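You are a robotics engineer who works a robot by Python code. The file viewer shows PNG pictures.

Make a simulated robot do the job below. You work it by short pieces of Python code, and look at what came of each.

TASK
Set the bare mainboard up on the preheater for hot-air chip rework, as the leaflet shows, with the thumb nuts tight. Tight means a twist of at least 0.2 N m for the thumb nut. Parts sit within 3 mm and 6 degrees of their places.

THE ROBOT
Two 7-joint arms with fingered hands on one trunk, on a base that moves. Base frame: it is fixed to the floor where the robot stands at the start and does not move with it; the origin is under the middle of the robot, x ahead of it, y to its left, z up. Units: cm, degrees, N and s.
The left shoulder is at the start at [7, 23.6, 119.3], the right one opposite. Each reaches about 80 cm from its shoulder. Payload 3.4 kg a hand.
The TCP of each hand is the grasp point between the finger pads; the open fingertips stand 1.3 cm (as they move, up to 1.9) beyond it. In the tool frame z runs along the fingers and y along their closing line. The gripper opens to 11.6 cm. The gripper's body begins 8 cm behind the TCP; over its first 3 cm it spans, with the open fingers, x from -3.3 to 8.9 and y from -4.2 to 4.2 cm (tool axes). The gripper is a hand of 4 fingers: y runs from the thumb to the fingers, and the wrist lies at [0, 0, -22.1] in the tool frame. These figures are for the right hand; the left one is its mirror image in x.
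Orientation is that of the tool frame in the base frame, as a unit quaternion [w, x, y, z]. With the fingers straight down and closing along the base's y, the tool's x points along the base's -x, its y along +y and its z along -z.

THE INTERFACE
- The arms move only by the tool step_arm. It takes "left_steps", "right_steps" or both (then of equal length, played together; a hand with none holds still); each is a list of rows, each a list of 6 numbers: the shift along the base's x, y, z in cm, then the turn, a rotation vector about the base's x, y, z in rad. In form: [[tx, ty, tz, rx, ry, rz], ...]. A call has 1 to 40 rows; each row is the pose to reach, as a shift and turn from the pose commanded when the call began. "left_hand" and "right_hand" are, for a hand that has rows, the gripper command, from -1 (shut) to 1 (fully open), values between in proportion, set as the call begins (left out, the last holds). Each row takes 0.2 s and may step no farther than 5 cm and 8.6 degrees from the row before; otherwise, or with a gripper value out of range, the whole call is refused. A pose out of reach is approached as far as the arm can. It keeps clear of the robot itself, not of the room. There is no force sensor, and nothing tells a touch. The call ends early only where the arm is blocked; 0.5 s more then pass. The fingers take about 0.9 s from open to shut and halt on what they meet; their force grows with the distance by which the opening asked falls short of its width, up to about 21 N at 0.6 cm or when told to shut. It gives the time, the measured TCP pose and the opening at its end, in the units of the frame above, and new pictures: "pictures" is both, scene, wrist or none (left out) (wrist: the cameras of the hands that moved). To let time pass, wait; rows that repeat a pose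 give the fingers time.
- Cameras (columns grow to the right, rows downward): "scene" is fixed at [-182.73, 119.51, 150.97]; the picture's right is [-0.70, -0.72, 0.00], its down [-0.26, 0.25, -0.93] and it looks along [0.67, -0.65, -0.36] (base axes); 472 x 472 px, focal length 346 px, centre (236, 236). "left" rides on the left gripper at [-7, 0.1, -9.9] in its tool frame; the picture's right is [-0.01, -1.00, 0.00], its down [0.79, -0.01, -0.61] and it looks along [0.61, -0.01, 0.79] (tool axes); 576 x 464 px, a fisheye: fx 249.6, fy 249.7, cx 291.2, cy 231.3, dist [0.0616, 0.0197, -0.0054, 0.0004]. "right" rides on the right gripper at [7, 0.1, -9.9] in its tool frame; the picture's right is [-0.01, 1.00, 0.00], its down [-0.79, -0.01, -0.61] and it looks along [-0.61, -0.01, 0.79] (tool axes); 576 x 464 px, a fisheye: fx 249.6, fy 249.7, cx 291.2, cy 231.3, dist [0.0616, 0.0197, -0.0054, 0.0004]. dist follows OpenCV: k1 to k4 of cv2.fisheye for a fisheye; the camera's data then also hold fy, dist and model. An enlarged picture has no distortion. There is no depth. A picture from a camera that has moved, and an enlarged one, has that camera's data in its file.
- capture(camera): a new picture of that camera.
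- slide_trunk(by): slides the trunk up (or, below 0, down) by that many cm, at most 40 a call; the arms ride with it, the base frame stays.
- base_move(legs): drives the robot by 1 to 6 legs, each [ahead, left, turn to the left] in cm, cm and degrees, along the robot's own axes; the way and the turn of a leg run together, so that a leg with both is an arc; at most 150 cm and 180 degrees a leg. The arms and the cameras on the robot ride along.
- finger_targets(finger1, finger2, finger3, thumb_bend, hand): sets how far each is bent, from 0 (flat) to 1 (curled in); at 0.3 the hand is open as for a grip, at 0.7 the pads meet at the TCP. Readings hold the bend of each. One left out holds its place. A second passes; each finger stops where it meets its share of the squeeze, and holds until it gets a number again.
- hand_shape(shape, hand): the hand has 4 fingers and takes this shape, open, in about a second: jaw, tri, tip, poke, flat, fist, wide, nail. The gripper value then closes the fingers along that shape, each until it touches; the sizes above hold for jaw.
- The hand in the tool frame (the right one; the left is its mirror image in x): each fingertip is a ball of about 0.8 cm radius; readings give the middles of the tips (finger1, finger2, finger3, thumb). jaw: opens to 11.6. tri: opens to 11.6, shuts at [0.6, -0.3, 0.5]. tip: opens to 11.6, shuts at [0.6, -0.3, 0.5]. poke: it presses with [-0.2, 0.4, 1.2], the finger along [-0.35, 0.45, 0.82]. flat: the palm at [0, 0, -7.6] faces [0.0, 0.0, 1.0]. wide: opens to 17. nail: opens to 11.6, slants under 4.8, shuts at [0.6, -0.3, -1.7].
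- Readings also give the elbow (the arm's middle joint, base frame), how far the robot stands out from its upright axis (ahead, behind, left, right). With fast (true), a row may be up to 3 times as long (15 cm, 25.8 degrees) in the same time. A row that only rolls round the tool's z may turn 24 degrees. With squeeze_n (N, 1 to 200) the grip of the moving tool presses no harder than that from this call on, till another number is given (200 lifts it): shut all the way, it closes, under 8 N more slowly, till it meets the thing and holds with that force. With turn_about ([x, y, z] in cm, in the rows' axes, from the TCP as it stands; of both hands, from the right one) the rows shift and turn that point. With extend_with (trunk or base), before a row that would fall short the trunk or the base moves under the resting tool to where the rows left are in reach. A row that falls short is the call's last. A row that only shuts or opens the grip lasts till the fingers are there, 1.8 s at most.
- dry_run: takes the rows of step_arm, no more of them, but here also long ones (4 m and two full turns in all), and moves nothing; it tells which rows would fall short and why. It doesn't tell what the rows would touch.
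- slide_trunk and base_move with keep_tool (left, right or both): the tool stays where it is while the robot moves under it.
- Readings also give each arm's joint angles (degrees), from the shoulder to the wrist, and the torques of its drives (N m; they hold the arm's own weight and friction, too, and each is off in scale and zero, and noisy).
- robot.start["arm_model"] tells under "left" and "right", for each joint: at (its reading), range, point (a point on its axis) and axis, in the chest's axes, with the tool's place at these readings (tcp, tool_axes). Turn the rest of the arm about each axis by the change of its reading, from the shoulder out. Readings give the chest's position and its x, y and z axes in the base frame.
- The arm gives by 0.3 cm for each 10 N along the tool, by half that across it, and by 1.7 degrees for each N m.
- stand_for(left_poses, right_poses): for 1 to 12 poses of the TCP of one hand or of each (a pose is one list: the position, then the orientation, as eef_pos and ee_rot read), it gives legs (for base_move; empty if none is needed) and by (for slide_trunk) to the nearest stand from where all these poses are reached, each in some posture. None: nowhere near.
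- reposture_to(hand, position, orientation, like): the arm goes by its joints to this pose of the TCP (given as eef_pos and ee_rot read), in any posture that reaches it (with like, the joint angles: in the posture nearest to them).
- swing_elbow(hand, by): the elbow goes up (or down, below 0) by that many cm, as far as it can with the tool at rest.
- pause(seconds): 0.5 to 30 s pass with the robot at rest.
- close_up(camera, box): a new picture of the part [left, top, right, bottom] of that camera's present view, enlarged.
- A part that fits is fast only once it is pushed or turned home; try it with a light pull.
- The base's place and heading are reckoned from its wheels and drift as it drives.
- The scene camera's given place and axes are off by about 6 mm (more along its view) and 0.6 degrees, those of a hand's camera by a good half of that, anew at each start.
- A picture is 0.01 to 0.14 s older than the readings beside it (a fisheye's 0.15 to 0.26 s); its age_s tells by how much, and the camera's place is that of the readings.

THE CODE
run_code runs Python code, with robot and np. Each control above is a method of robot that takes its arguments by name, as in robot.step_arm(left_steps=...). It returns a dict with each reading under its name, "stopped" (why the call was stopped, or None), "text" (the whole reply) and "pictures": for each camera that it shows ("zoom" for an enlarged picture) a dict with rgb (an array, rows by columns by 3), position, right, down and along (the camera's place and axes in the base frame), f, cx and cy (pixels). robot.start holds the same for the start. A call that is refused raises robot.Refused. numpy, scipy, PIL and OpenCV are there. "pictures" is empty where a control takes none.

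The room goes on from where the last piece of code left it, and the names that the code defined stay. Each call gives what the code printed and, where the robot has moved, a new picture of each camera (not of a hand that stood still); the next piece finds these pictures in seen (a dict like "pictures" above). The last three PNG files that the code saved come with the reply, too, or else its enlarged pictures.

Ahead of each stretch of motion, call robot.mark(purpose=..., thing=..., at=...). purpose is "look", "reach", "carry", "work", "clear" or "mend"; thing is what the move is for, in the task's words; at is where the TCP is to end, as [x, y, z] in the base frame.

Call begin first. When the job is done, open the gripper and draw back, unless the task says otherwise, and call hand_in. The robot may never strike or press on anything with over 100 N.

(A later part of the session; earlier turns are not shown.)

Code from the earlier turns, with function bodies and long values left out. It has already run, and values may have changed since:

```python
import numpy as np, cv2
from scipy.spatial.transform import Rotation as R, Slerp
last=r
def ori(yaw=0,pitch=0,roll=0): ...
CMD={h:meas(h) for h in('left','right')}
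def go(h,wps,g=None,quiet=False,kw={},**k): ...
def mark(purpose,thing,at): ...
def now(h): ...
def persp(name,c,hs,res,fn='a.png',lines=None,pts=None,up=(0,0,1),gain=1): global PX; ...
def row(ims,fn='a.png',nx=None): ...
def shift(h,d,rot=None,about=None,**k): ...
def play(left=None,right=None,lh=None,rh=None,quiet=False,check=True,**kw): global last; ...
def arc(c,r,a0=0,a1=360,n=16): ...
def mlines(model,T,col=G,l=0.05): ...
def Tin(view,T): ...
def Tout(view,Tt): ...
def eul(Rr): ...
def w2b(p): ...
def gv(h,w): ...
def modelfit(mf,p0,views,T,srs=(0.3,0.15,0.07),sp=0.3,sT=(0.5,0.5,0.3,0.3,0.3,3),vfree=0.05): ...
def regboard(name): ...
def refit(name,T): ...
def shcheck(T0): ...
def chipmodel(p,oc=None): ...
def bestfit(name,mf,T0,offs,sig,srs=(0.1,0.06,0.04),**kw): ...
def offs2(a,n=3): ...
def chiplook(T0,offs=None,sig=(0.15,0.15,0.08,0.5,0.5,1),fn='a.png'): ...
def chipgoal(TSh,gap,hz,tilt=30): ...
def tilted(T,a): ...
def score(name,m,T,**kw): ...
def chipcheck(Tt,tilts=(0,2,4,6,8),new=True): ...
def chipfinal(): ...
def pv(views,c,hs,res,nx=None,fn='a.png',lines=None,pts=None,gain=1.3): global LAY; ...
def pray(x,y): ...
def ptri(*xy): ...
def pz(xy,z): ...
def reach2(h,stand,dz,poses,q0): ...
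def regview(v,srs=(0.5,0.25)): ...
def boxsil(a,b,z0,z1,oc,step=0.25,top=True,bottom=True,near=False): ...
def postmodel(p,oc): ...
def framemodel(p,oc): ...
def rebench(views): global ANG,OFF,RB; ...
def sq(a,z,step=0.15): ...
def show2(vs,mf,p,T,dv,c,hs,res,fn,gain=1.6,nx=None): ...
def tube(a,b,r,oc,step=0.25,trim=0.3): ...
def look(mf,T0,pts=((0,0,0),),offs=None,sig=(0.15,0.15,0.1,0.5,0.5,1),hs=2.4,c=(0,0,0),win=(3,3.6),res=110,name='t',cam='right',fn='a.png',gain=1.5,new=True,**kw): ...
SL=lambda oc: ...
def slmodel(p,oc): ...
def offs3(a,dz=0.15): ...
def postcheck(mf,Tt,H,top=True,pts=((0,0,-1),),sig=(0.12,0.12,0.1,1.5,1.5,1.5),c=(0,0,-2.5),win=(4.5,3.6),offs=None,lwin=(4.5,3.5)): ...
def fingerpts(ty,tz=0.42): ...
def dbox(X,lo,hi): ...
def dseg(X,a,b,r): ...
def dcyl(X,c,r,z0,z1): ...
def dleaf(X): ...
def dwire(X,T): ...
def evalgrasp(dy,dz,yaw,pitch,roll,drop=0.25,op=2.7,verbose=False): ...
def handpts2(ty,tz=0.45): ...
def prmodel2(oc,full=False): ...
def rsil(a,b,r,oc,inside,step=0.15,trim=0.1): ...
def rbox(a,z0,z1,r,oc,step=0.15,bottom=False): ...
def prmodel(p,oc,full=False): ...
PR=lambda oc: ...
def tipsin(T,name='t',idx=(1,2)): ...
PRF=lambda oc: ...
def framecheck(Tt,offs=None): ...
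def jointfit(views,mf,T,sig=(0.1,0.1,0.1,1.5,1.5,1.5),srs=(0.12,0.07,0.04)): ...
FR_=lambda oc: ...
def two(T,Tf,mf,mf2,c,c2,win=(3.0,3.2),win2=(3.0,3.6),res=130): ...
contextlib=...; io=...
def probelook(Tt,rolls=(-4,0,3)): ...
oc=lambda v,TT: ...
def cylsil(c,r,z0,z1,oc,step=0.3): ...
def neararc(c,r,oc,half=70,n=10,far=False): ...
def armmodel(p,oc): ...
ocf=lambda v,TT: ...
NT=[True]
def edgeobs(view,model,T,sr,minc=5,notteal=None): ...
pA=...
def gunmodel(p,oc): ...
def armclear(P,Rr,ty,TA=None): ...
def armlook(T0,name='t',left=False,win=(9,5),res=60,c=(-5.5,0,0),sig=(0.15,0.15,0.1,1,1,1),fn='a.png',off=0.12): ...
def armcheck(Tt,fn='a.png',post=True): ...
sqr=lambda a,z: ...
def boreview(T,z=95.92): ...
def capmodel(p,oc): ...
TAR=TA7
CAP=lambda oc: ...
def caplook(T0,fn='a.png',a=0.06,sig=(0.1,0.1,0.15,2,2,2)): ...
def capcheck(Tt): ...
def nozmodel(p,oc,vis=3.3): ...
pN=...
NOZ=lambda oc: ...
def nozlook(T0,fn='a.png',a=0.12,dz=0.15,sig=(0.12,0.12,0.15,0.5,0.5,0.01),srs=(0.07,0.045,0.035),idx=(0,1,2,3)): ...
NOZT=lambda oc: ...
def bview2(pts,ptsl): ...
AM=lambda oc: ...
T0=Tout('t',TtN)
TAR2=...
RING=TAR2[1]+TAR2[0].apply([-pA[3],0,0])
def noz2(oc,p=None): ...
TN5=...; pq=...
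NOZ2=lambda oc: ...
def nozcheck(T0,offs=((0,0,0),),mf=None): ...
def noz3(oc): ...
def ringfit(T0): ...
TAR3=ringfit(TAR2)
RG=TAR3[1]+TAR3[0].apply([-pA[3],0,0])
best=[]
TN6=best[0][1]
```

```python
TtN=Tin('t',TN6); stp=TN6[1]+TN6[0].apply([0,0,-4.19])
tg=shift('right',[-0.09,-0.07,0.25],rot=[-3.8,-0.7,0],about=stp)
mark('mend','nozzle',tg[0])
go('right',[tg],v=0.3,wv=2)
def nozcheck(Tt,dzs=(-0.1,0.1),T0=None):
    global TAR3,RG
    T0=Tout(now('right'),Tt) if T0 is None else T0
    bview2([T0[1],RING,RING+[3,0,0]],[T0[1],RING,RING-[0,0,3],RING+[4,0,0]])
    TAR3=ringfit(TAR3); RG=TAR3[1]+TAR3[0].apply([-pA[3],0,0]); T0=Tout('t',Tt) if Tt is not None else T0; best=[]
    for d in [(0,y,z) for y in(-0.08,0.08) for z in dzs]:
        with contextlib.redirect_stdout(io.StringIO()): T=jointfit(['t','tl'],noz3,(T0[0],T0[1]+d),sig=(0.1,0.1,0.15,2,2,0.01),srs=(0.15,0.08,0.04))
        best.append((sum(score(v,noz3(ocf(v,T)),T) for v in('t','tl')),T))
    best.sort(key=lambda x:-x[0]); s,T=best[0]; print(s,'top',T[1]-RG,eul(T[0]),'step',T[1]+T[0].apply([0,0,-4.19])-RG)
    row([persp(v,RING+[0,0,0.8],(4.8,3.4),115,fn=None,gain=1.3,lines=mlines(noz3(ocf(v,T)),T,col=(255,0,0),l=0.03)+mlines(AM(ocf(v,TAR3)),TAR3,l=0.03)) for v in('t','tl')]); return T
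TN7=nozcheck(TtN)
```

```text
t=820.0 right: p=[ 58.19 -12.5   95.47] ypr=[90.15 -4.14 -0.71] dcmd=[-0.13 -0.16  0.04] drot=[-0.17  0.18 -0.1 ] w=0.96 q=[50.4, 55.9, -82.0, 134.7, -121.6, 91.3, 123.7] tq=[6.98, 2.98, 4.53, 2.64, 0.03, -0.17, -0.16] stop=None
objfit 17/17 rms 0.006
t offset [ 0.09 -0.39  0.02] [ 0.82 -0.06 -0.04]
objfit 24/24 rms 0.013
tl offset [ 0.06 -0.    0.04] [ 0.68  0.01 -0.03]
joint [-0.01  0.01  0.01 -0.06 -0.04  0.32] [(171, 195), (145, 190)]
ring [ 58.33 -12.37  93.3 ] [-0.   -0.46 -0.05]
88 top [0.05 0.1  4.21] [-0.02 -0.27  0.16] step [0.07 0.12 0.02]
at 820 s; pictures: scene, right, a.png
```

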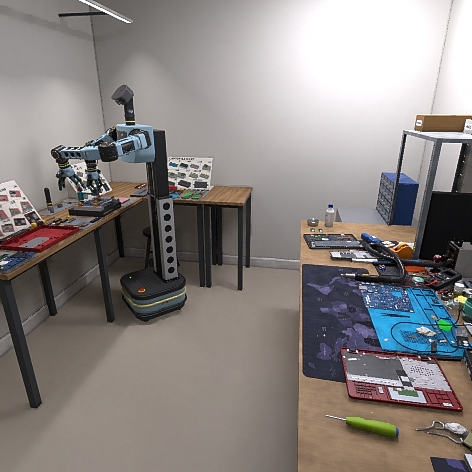

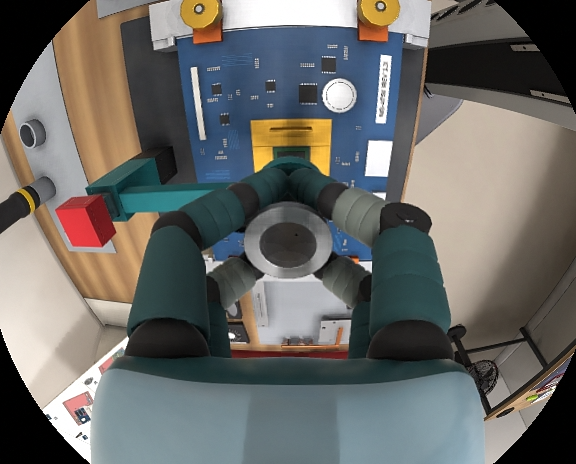

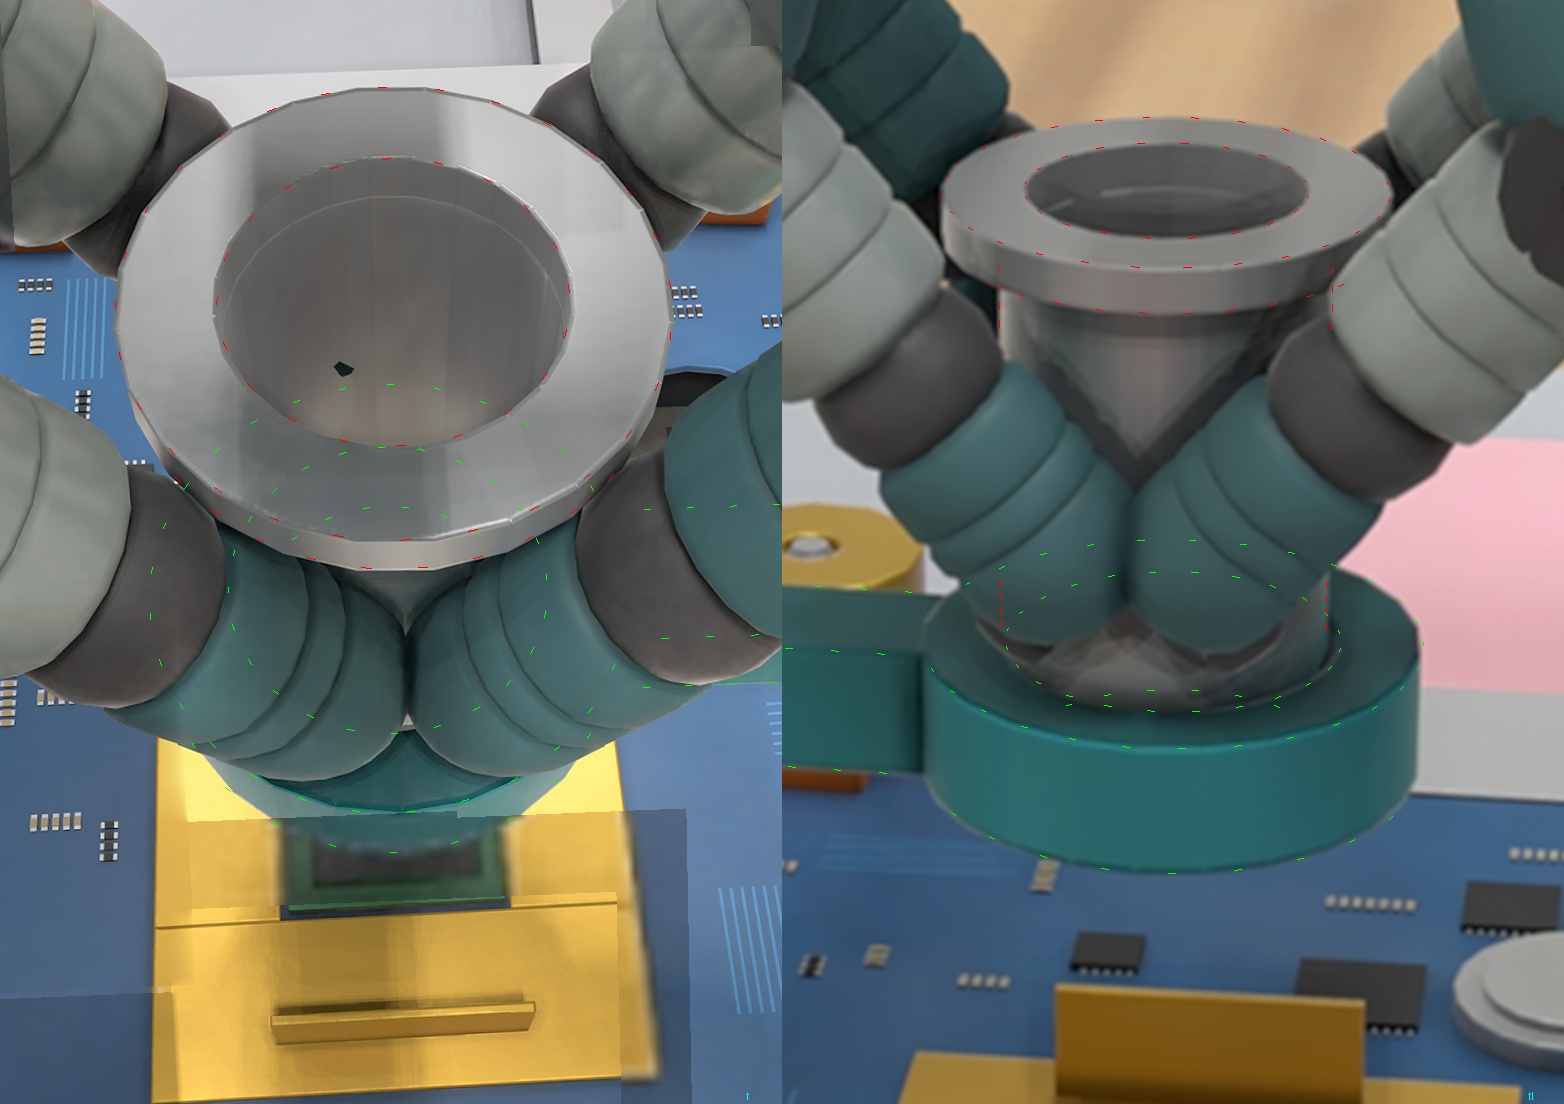

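```python
TtN=Tin('t',TN7)
go('right',[shift('right',[-0.06,-0.12,0.12])],v=0.3)
TN8=nozcheck(TtN)
```

```text
t=820.9 right: p=[ 58.36 -12.63  95.53] ypr=[90.15 -4.14 -0.71] dcmd=[ 0.1  -0.17 -0.02] drot=[-0.17  0.18 -0.1 ] w=0.95 q=[50.3, 56.1, -81.9, 135.0, -121.6, 91.3, 123.8] tq=[8.22, 3.13, 4.92, 2.64, 0.17, -0.03, -0.16] stop=None
objfit 17/17 rms 0.006
t offset [ 0.09 -0.18  0.01] [ 0.69 -0.1  -0.  ]
objfit 23/23 rms 0.013
tl offset [ 0.06 -0.01  0.04] [ 0.67  0.01 -0.01]
joint [ 0.01 -0.03 -0.01  0.11  0.08  0.24] [(165, 192), (159, 194)]
ring [ 58.34 -12.45  93.3 ] [ 0.24 -0.38  0.06]
89 top [-0.01  0.04  4.2 ] [-0.12  0.15  0.11] step [-0.02  0.05  0.01]
at 821 s; pictures: scene, a.png
```

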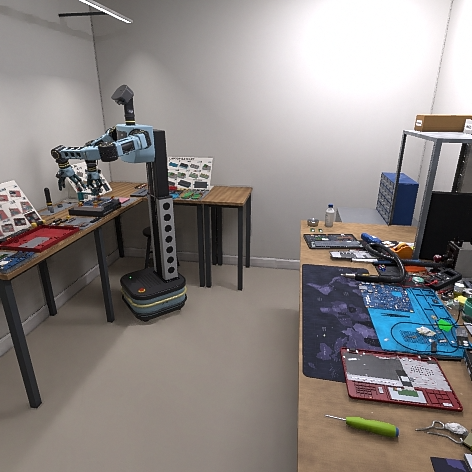

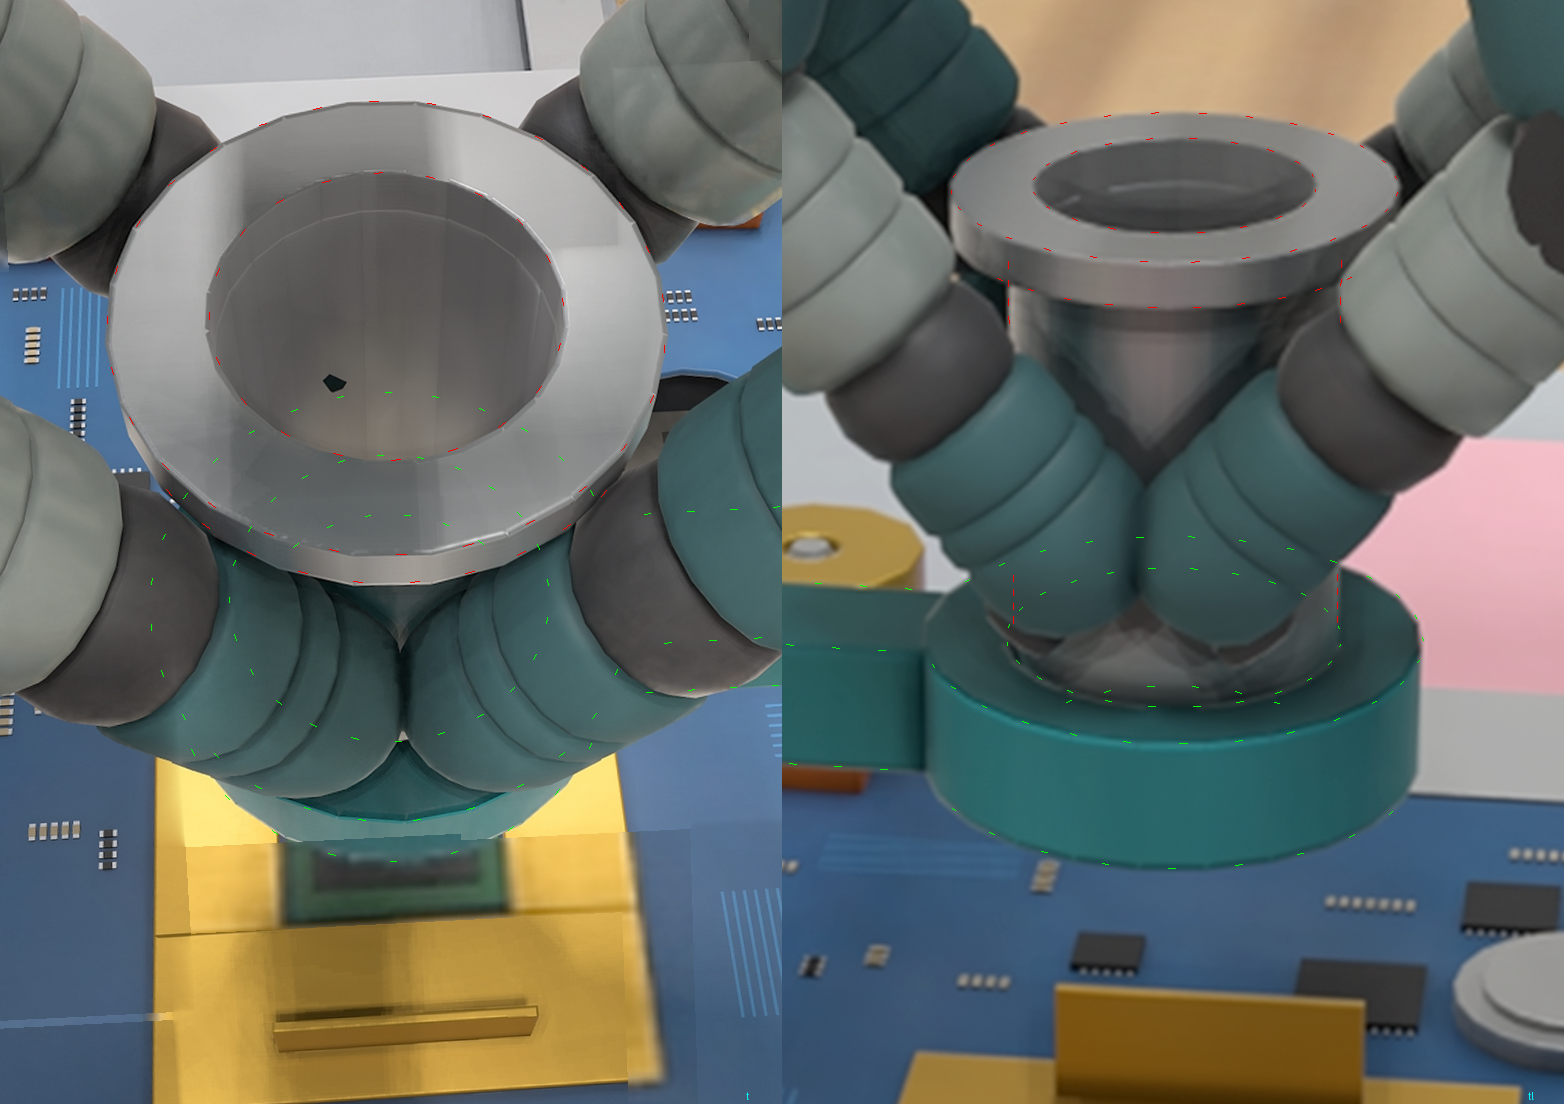

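```python
TtN=Tin('t',TN8)
P0,R0=CMD['right']
play(right=[(P0+[0,0,0.12],R0),(P0+[0.02,-0.04,0.18],R0)])
TN9=nozcheck(TtN)
```

```text
t=821.6 right: p=[ 58.28 -12.55  95.71] ypr=[90.15 -4.14 -0.71] dcmd=[-0.   -0.05 -0.02] drot=[-0.17  0.18 -0.1 ] w=0.95 q=[50.5, 56.3, -81.8, 135.2, -121.3, 91.5, 123.8] tq=[7.26, 2.75, 4.65, 2.76, 0.14, -0.14, -0.15] stop=None
objfit 17/17 rms 0.008
t offset [-0.11 -0.12  0.08] [ 0.91 -0.08  0.03]
objfit 23/23 rms 0.013
tl offset [ 0.07 -0.01  0.05] [ 0.68  0.02 -0.03]
joint [-0.    0.03  0.01 -0.04 -0.01  0.15] [(160, 192), (152, 189)]
ring [ 58.34 -12.44  93.31] [ 0.38 -0.39  0.02]
86 top [0.03 0.03 4.36] [0.07 0.29 0.06] step [0.01 0.03 0.17]
at 822 s; pictures: scene, a.png
```

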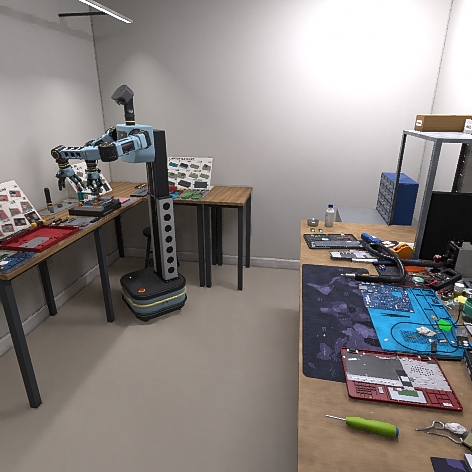

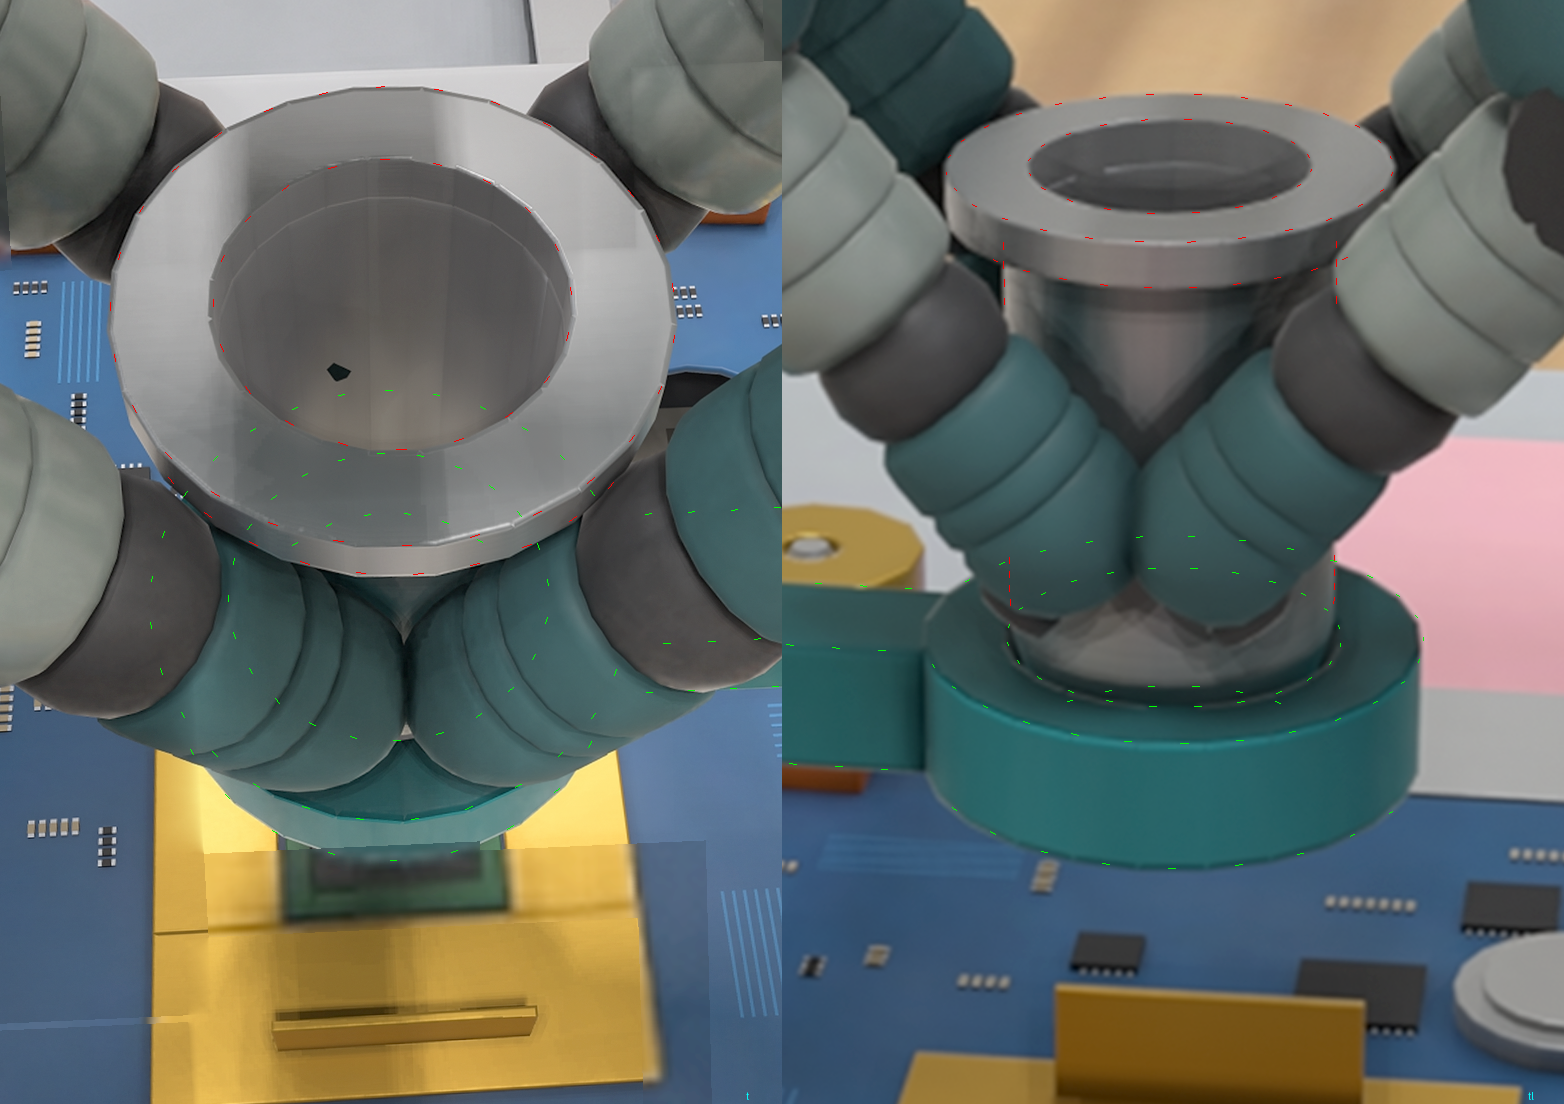

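```python
TtN=Tin('t',TN9)
mark('carry','nozzle',CMD['right'][0]+[0,0,-0.65])
go('right',[shift('right',[-0.02,-0.05,-0.65])],v=0.3)
TN10=nozcheck(TtN,dzs=(-0.1,0.15,0.4)); print(last['right_fingertips'])
```

```text
t=822.8 right: p=[ 58.35 -12.6   95.19] ypr=[90.15 -4.14 -0.71] dcmd=[ 0.09 -0.05  0.11] drot=[-0.17  0.18 -0.1 ] w=0.95 q=[49.9, 56.2, -82.2, 134.6, -122.2, 90.8, 123.6] tq=[7.51, 3.3, 4.57, 2.53, 0.05, -0.1, -0.12] stop=None
objfit 18/18 rms 0.005
t offset [ 0.09 -0.01 -0.15] [ 0.73 -0.13  0.03]
objfit 23/23 rms 0.013
tl offset [ 0.06 -0.02  0.04] [ 0.68  0.02 -0.02]
joint [ 0.   -0.02 -0.01 -0.17 -0.02 -0.09] [(164, 189), (153, 196)]
ring [ 58.34 -12.45  93.3 ] [ 0.29 -0.41 -0.15]
82 top [ 0.05 -0.01  3.93] [-0.05  0.23  0.1 ] step [ 0.03 -0.   -0.26]
[[1.84, 0.7, 0.21], [-1.88, 0.62, 0.13], [-1.85, -0.87, 0.17], [1.88, -0.78, 0.22]]
at 823 s; pictures: scene, right, a.png
```

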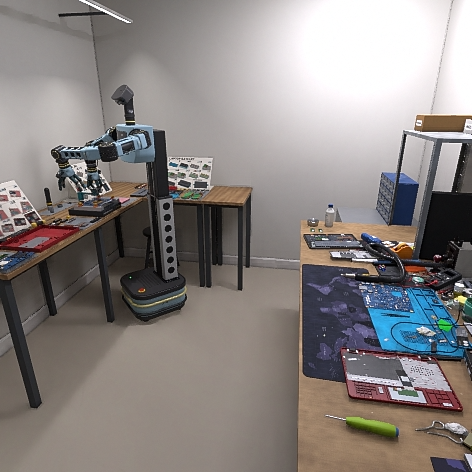

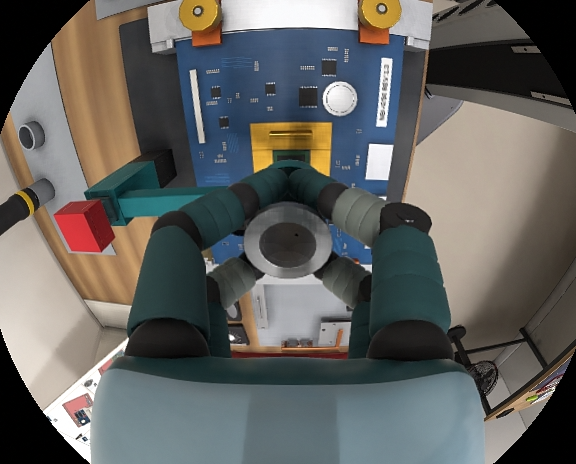

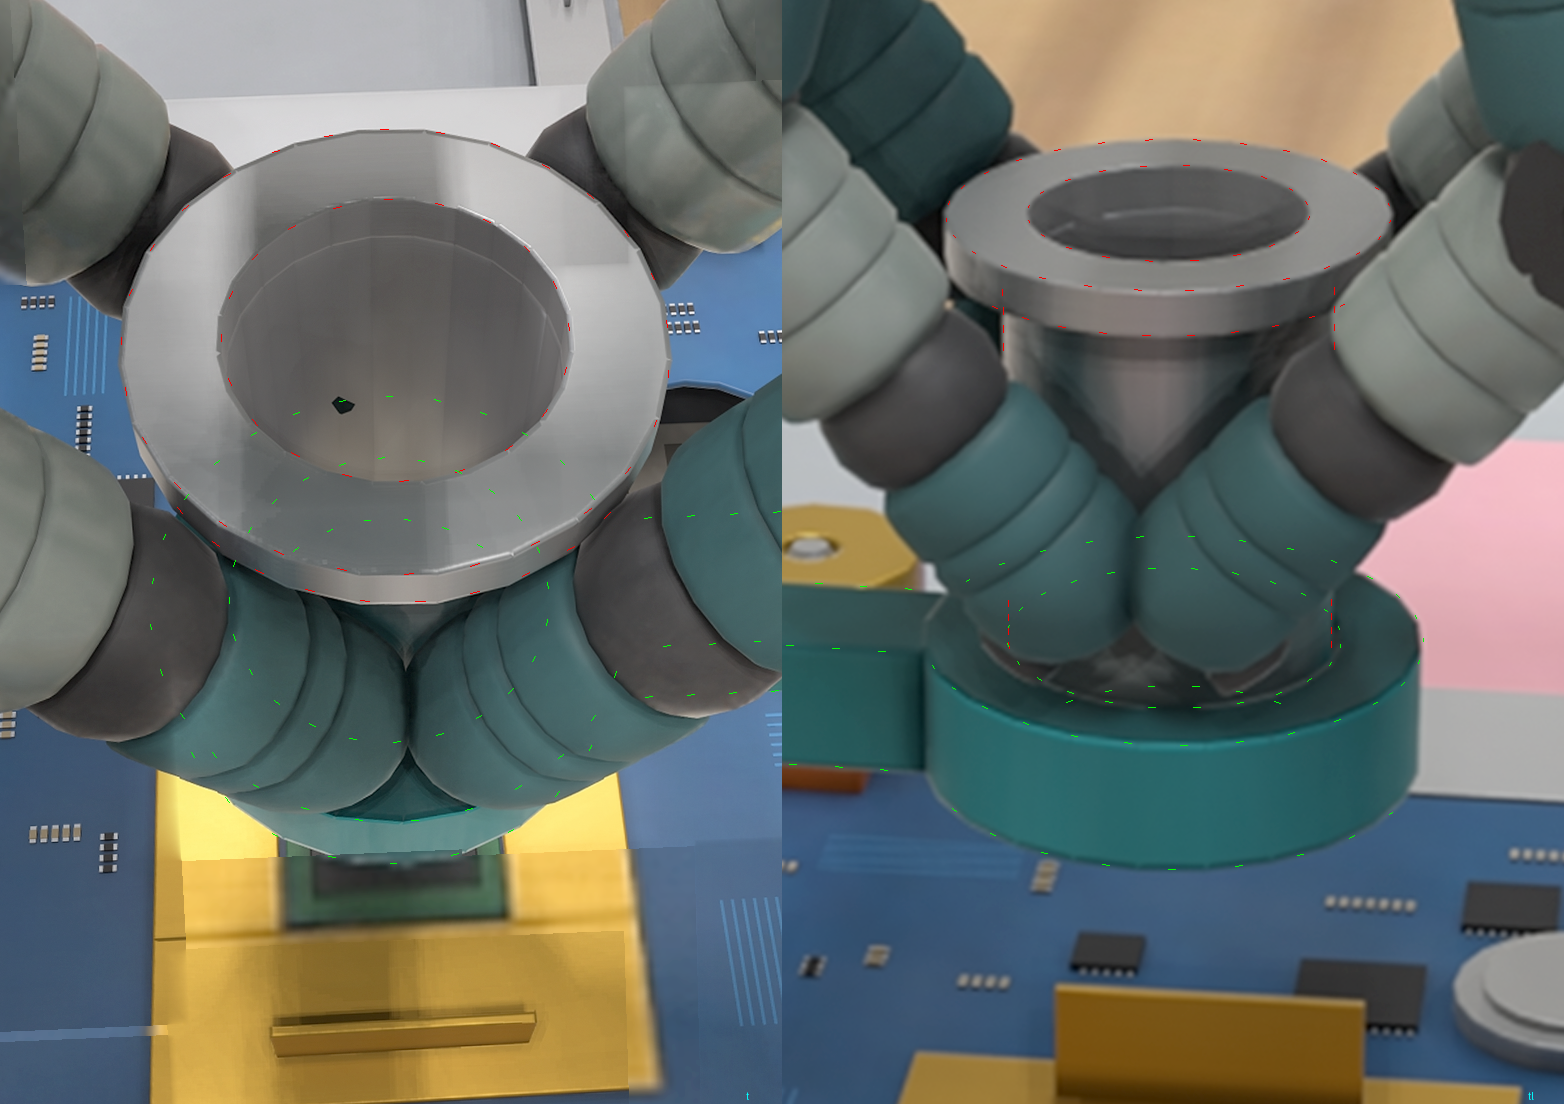

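```python
P0,R0=CMD['right']; P1=P0+[-0.03,0,-0.22]
play(right=[(P0+[-0.02,0,-0.12],R0),(P1,R0)],quiet=True)
Rl=ori(90.2,-0.2,-0.3)
c=P1+R0.apply([0,0,0.2]); Q=Rl*R0.inv(); P2=c+Q.apply(P1-c)+[0,0,-0.05]
Rm=R.from_rotvec(Q.as_rotvec()*0.5)*R0
play(right=[(P1,R0),(P1,R0),((P1+P2)/2,Rm),(P2,Rl)],rh=gv('right',0.8)); print(last['right_fingertips'])
TN11=nozcheck(None,dzs=(-0.6,-0.3,0,0.3,0.6),T0=(R.identity(),RG+[0,0,2.6]))
```

```text
t=825.1 right: p=[ 58.33 -12.75  94.73] ypr=[90.07 -0.31  0.1 ] dcmd=[ 0.09 -0.18 -0.08] drot=[-0.11  0.4  -0.13] w=0.92 q=[48.3, 59.6, -82.2, 136.7, -124.8, 85.9, 122.8] tq=[6.85, 3.47, 4.61, 3.06, 0.06, -0.18, -0.13] stop=None
[[1.89, 0.6, 0.21], [-1.88, 0.62, 0.13], [-1.93, -0.74, 0.31], [1.88, -0.78, 0.22]]
objfit 17/17 rms 0.006
t offset [ 0.01 -0.08  0.01] [ 0.72 -0.09  0.16]
objfit 24/24 rms 0.012
tl offset [0.07 0.01 0.03] [ 0.67  0.03 -0.03]
joint [ 0.01 -0.01 -0.01  0.18  0.07  0.19] [(143, 176), (152, 188)]
ring [ 58.35 -12.5   93.3 ] [ 0.49 -0.34  0.03]
42 top [-0.02  0.08  3.21] [0.01 0.27 4.78] step [-0.04  0.42 -0.96]
at 825 s; pictures: scene, right, a.png
```

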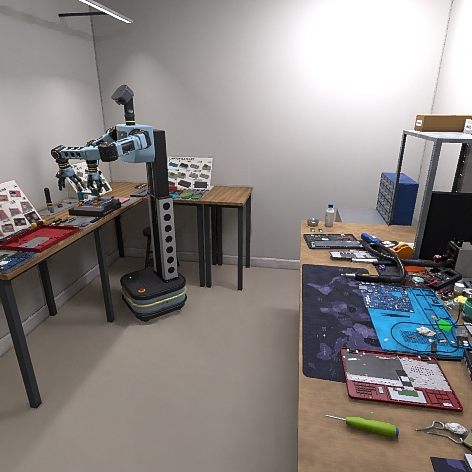

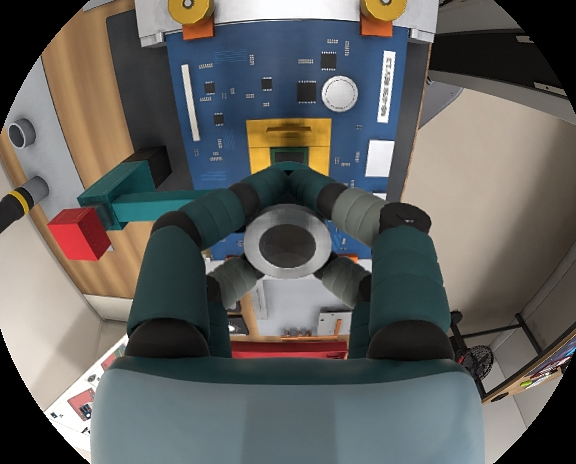

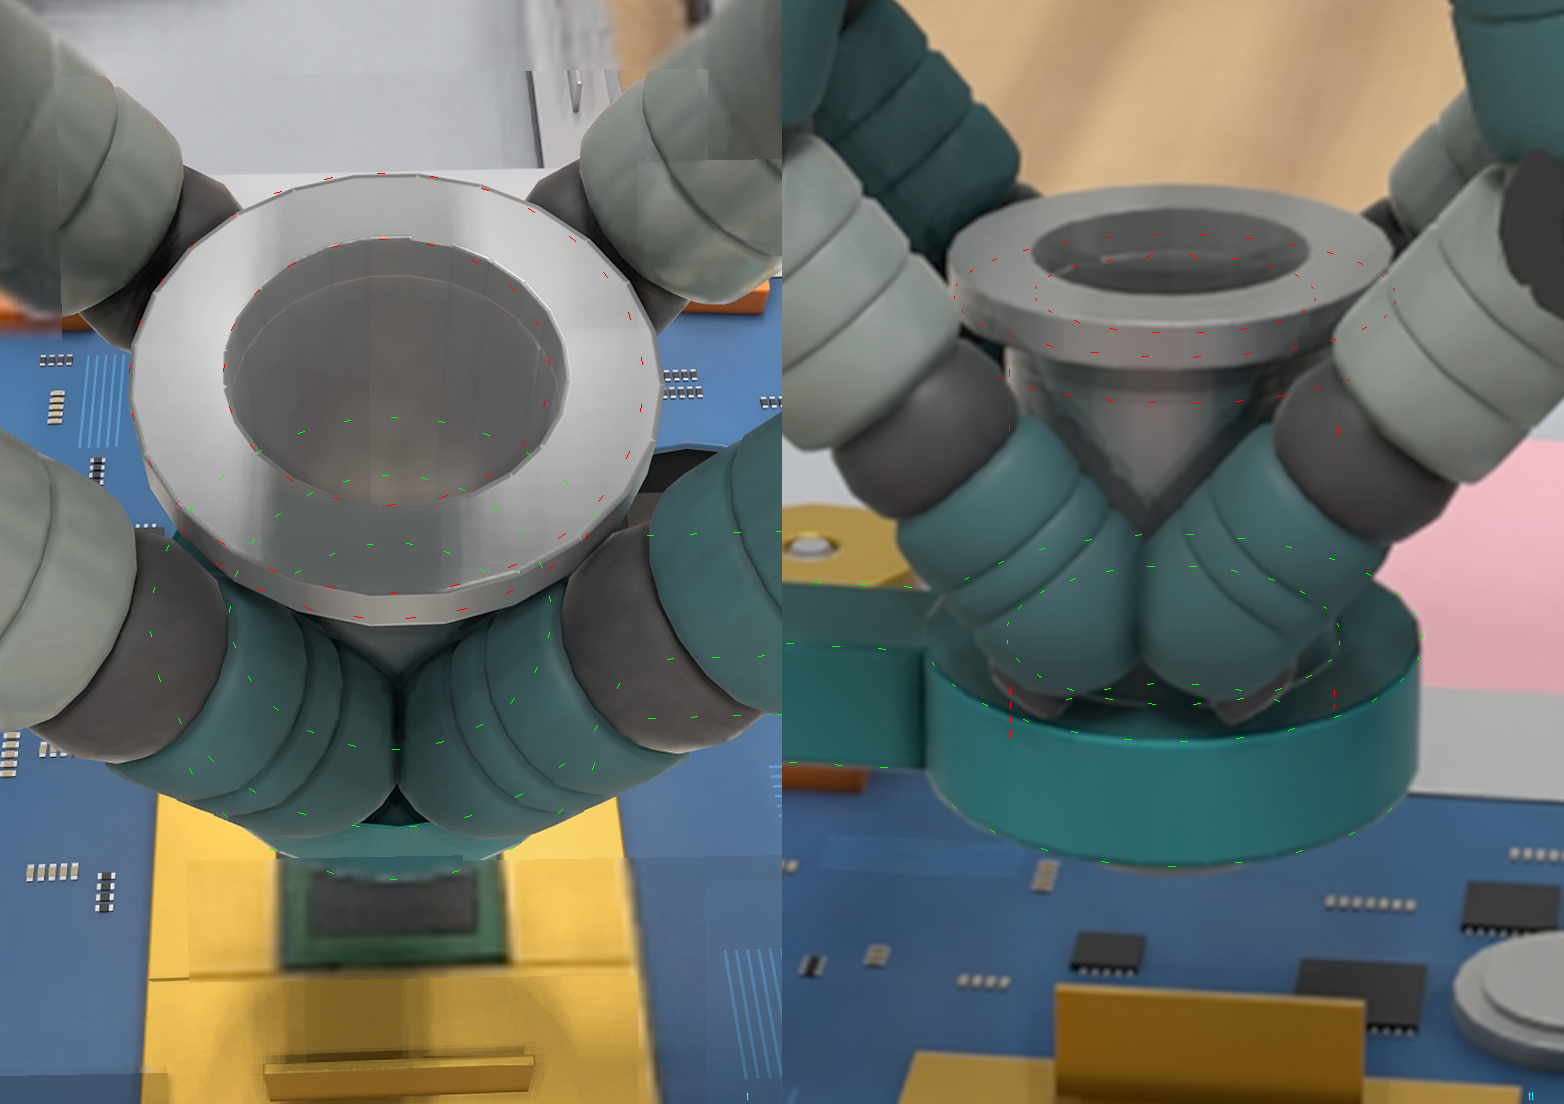

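```python
P2,Rl=CMD['right']
play(right=[(P2,Rl),(P2,Rl),(P2,Rl),(P2+[0,0.04,-0.15],Rl)],rh=gv('right',1.55)); print(last['right_fingertips'])
TN11=nozcheck(None,dzs=(-0.9,-0.6,-0.3,0,0.3,0.6),T0=(R.identity(),RG+[0,0,2.0]))
```

```text
t=826.5 right: p=[ 58.31 -12.71  94.72] ypr=[90.22 -0.26 -0.  ] dcmd=[ 0.08 -0.18  0.06] drot=[-0.06  0.3   0.02] w=1.59 q=[48.3, 59.5, -82.2, 136.6, -124.9, 85.9, 122.8] tq=[6.27, 2.56, 3.39, 2.23, 0.02, -0.24, -0.11] stop=None
[[1.9, 1.58, 0.33], [-1.9, 1.6, 0.52], [-1.93, -1.51, 0.36], [1.89, -1.57, 0.46]]
objfit 18/18 rms 0.005
t offset [ 0.   -0.1  -0.03] [ 0.7  -0.17  0.03]
objfit 23/23 rms 0.013
tl offset [ 0.06 -0.01  0.04] [ 0.66  0.02 -0.02]
joint [-0.01  0.02  0.01 -0.22 -0.08 -0.23] [(147, 180), (152, 189)]
ring [ 58.34 -12.44  93.3 ] [ 0.25 -0.42 -0.19]
57 top [-0.07 -0.09  1.67] [-0.03 -1.78  1.66] step [ 0.07  0.04 -2.52]
at 826 s; pictures: scene, right, a.png
```

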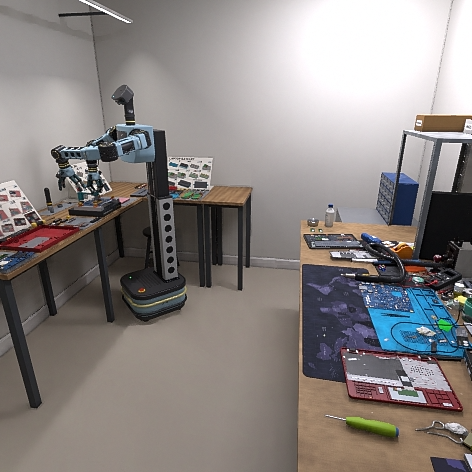

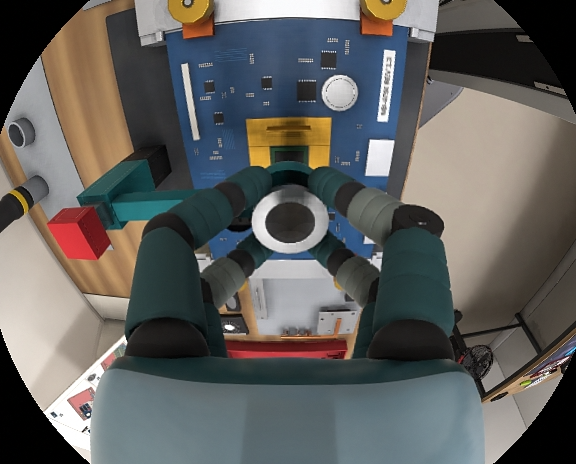

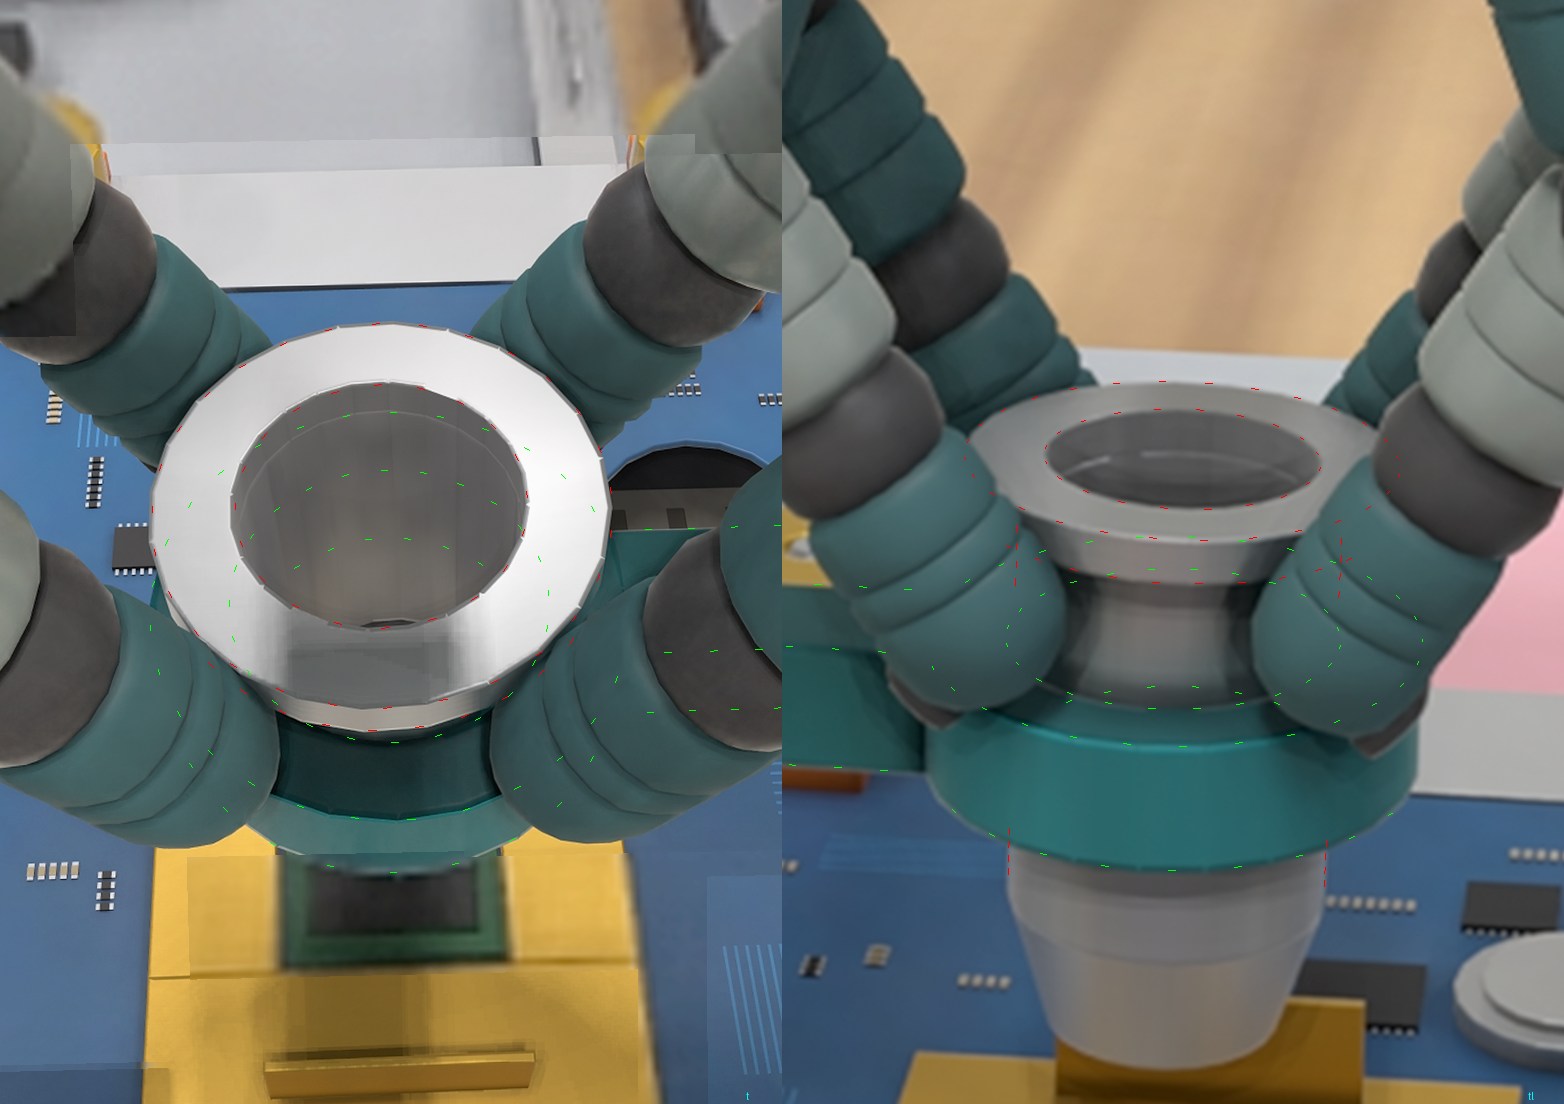

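```python
P3,Rl=CMD['right']; P4=P3+[0,0,-0.3]
play(right=[(P3+[0,0,-0.15],Rl),(P4,Rl)],quiet=True)
mark('clear','nozzle',P4)
play(right=[(P4,Rl)]*3,rh=gv('right',3.0)); print(last['right_fingertips'])
TN12=nozcheck(None,dzs=(-0.1,0.1,0.4),T0=(R.identity(),RG+[0,0,0.4]))
```

```text
t=828.4 right: p=[ 58.25 -12.63  94.19] ypr=[90.17 -0.31  0.1 ] dcmd=[ 0.02 -0.1  -0.17] drot=[-0.11  0.4  -0.03] w=2.88 q=[47.9, 59.3, -82.5, 135.9, -125.5, 85.4, 122.6] tq=[7.62, 2.78, 3.99, 2.64, 0.11, -0.08, -0.04] stop=None
[[1.9, 2.26, 0.57], [-1.86, 2.25, 0.52], [-1.91, -2.42, 0.5], [1.92, -2.24, 0.56]]
objfit 17/17 rms 0.005
t offset [ 0.08 -0.16 -0.08] [ 0.72 -0.05  0.07]
objfit 20/21 rms 0.013
tl offset [ 0.1  -0.    0.02] [ 0.66  0.05 -0.06]
joint [ 0.01 -0.01 -0.02  0.21  0.14 -0.04] [(158, 193), (142, 186)]
ring [ 58.35 -12.44  93.31] [ 0.22 -0.28  0.02]
49 top [-0.02 -0.04  0.39] [ 0.   -0.39 -0.36] step [ 0.01 -0.06 -3.79]
at 828 s; pictures: scene, right, a.png
```

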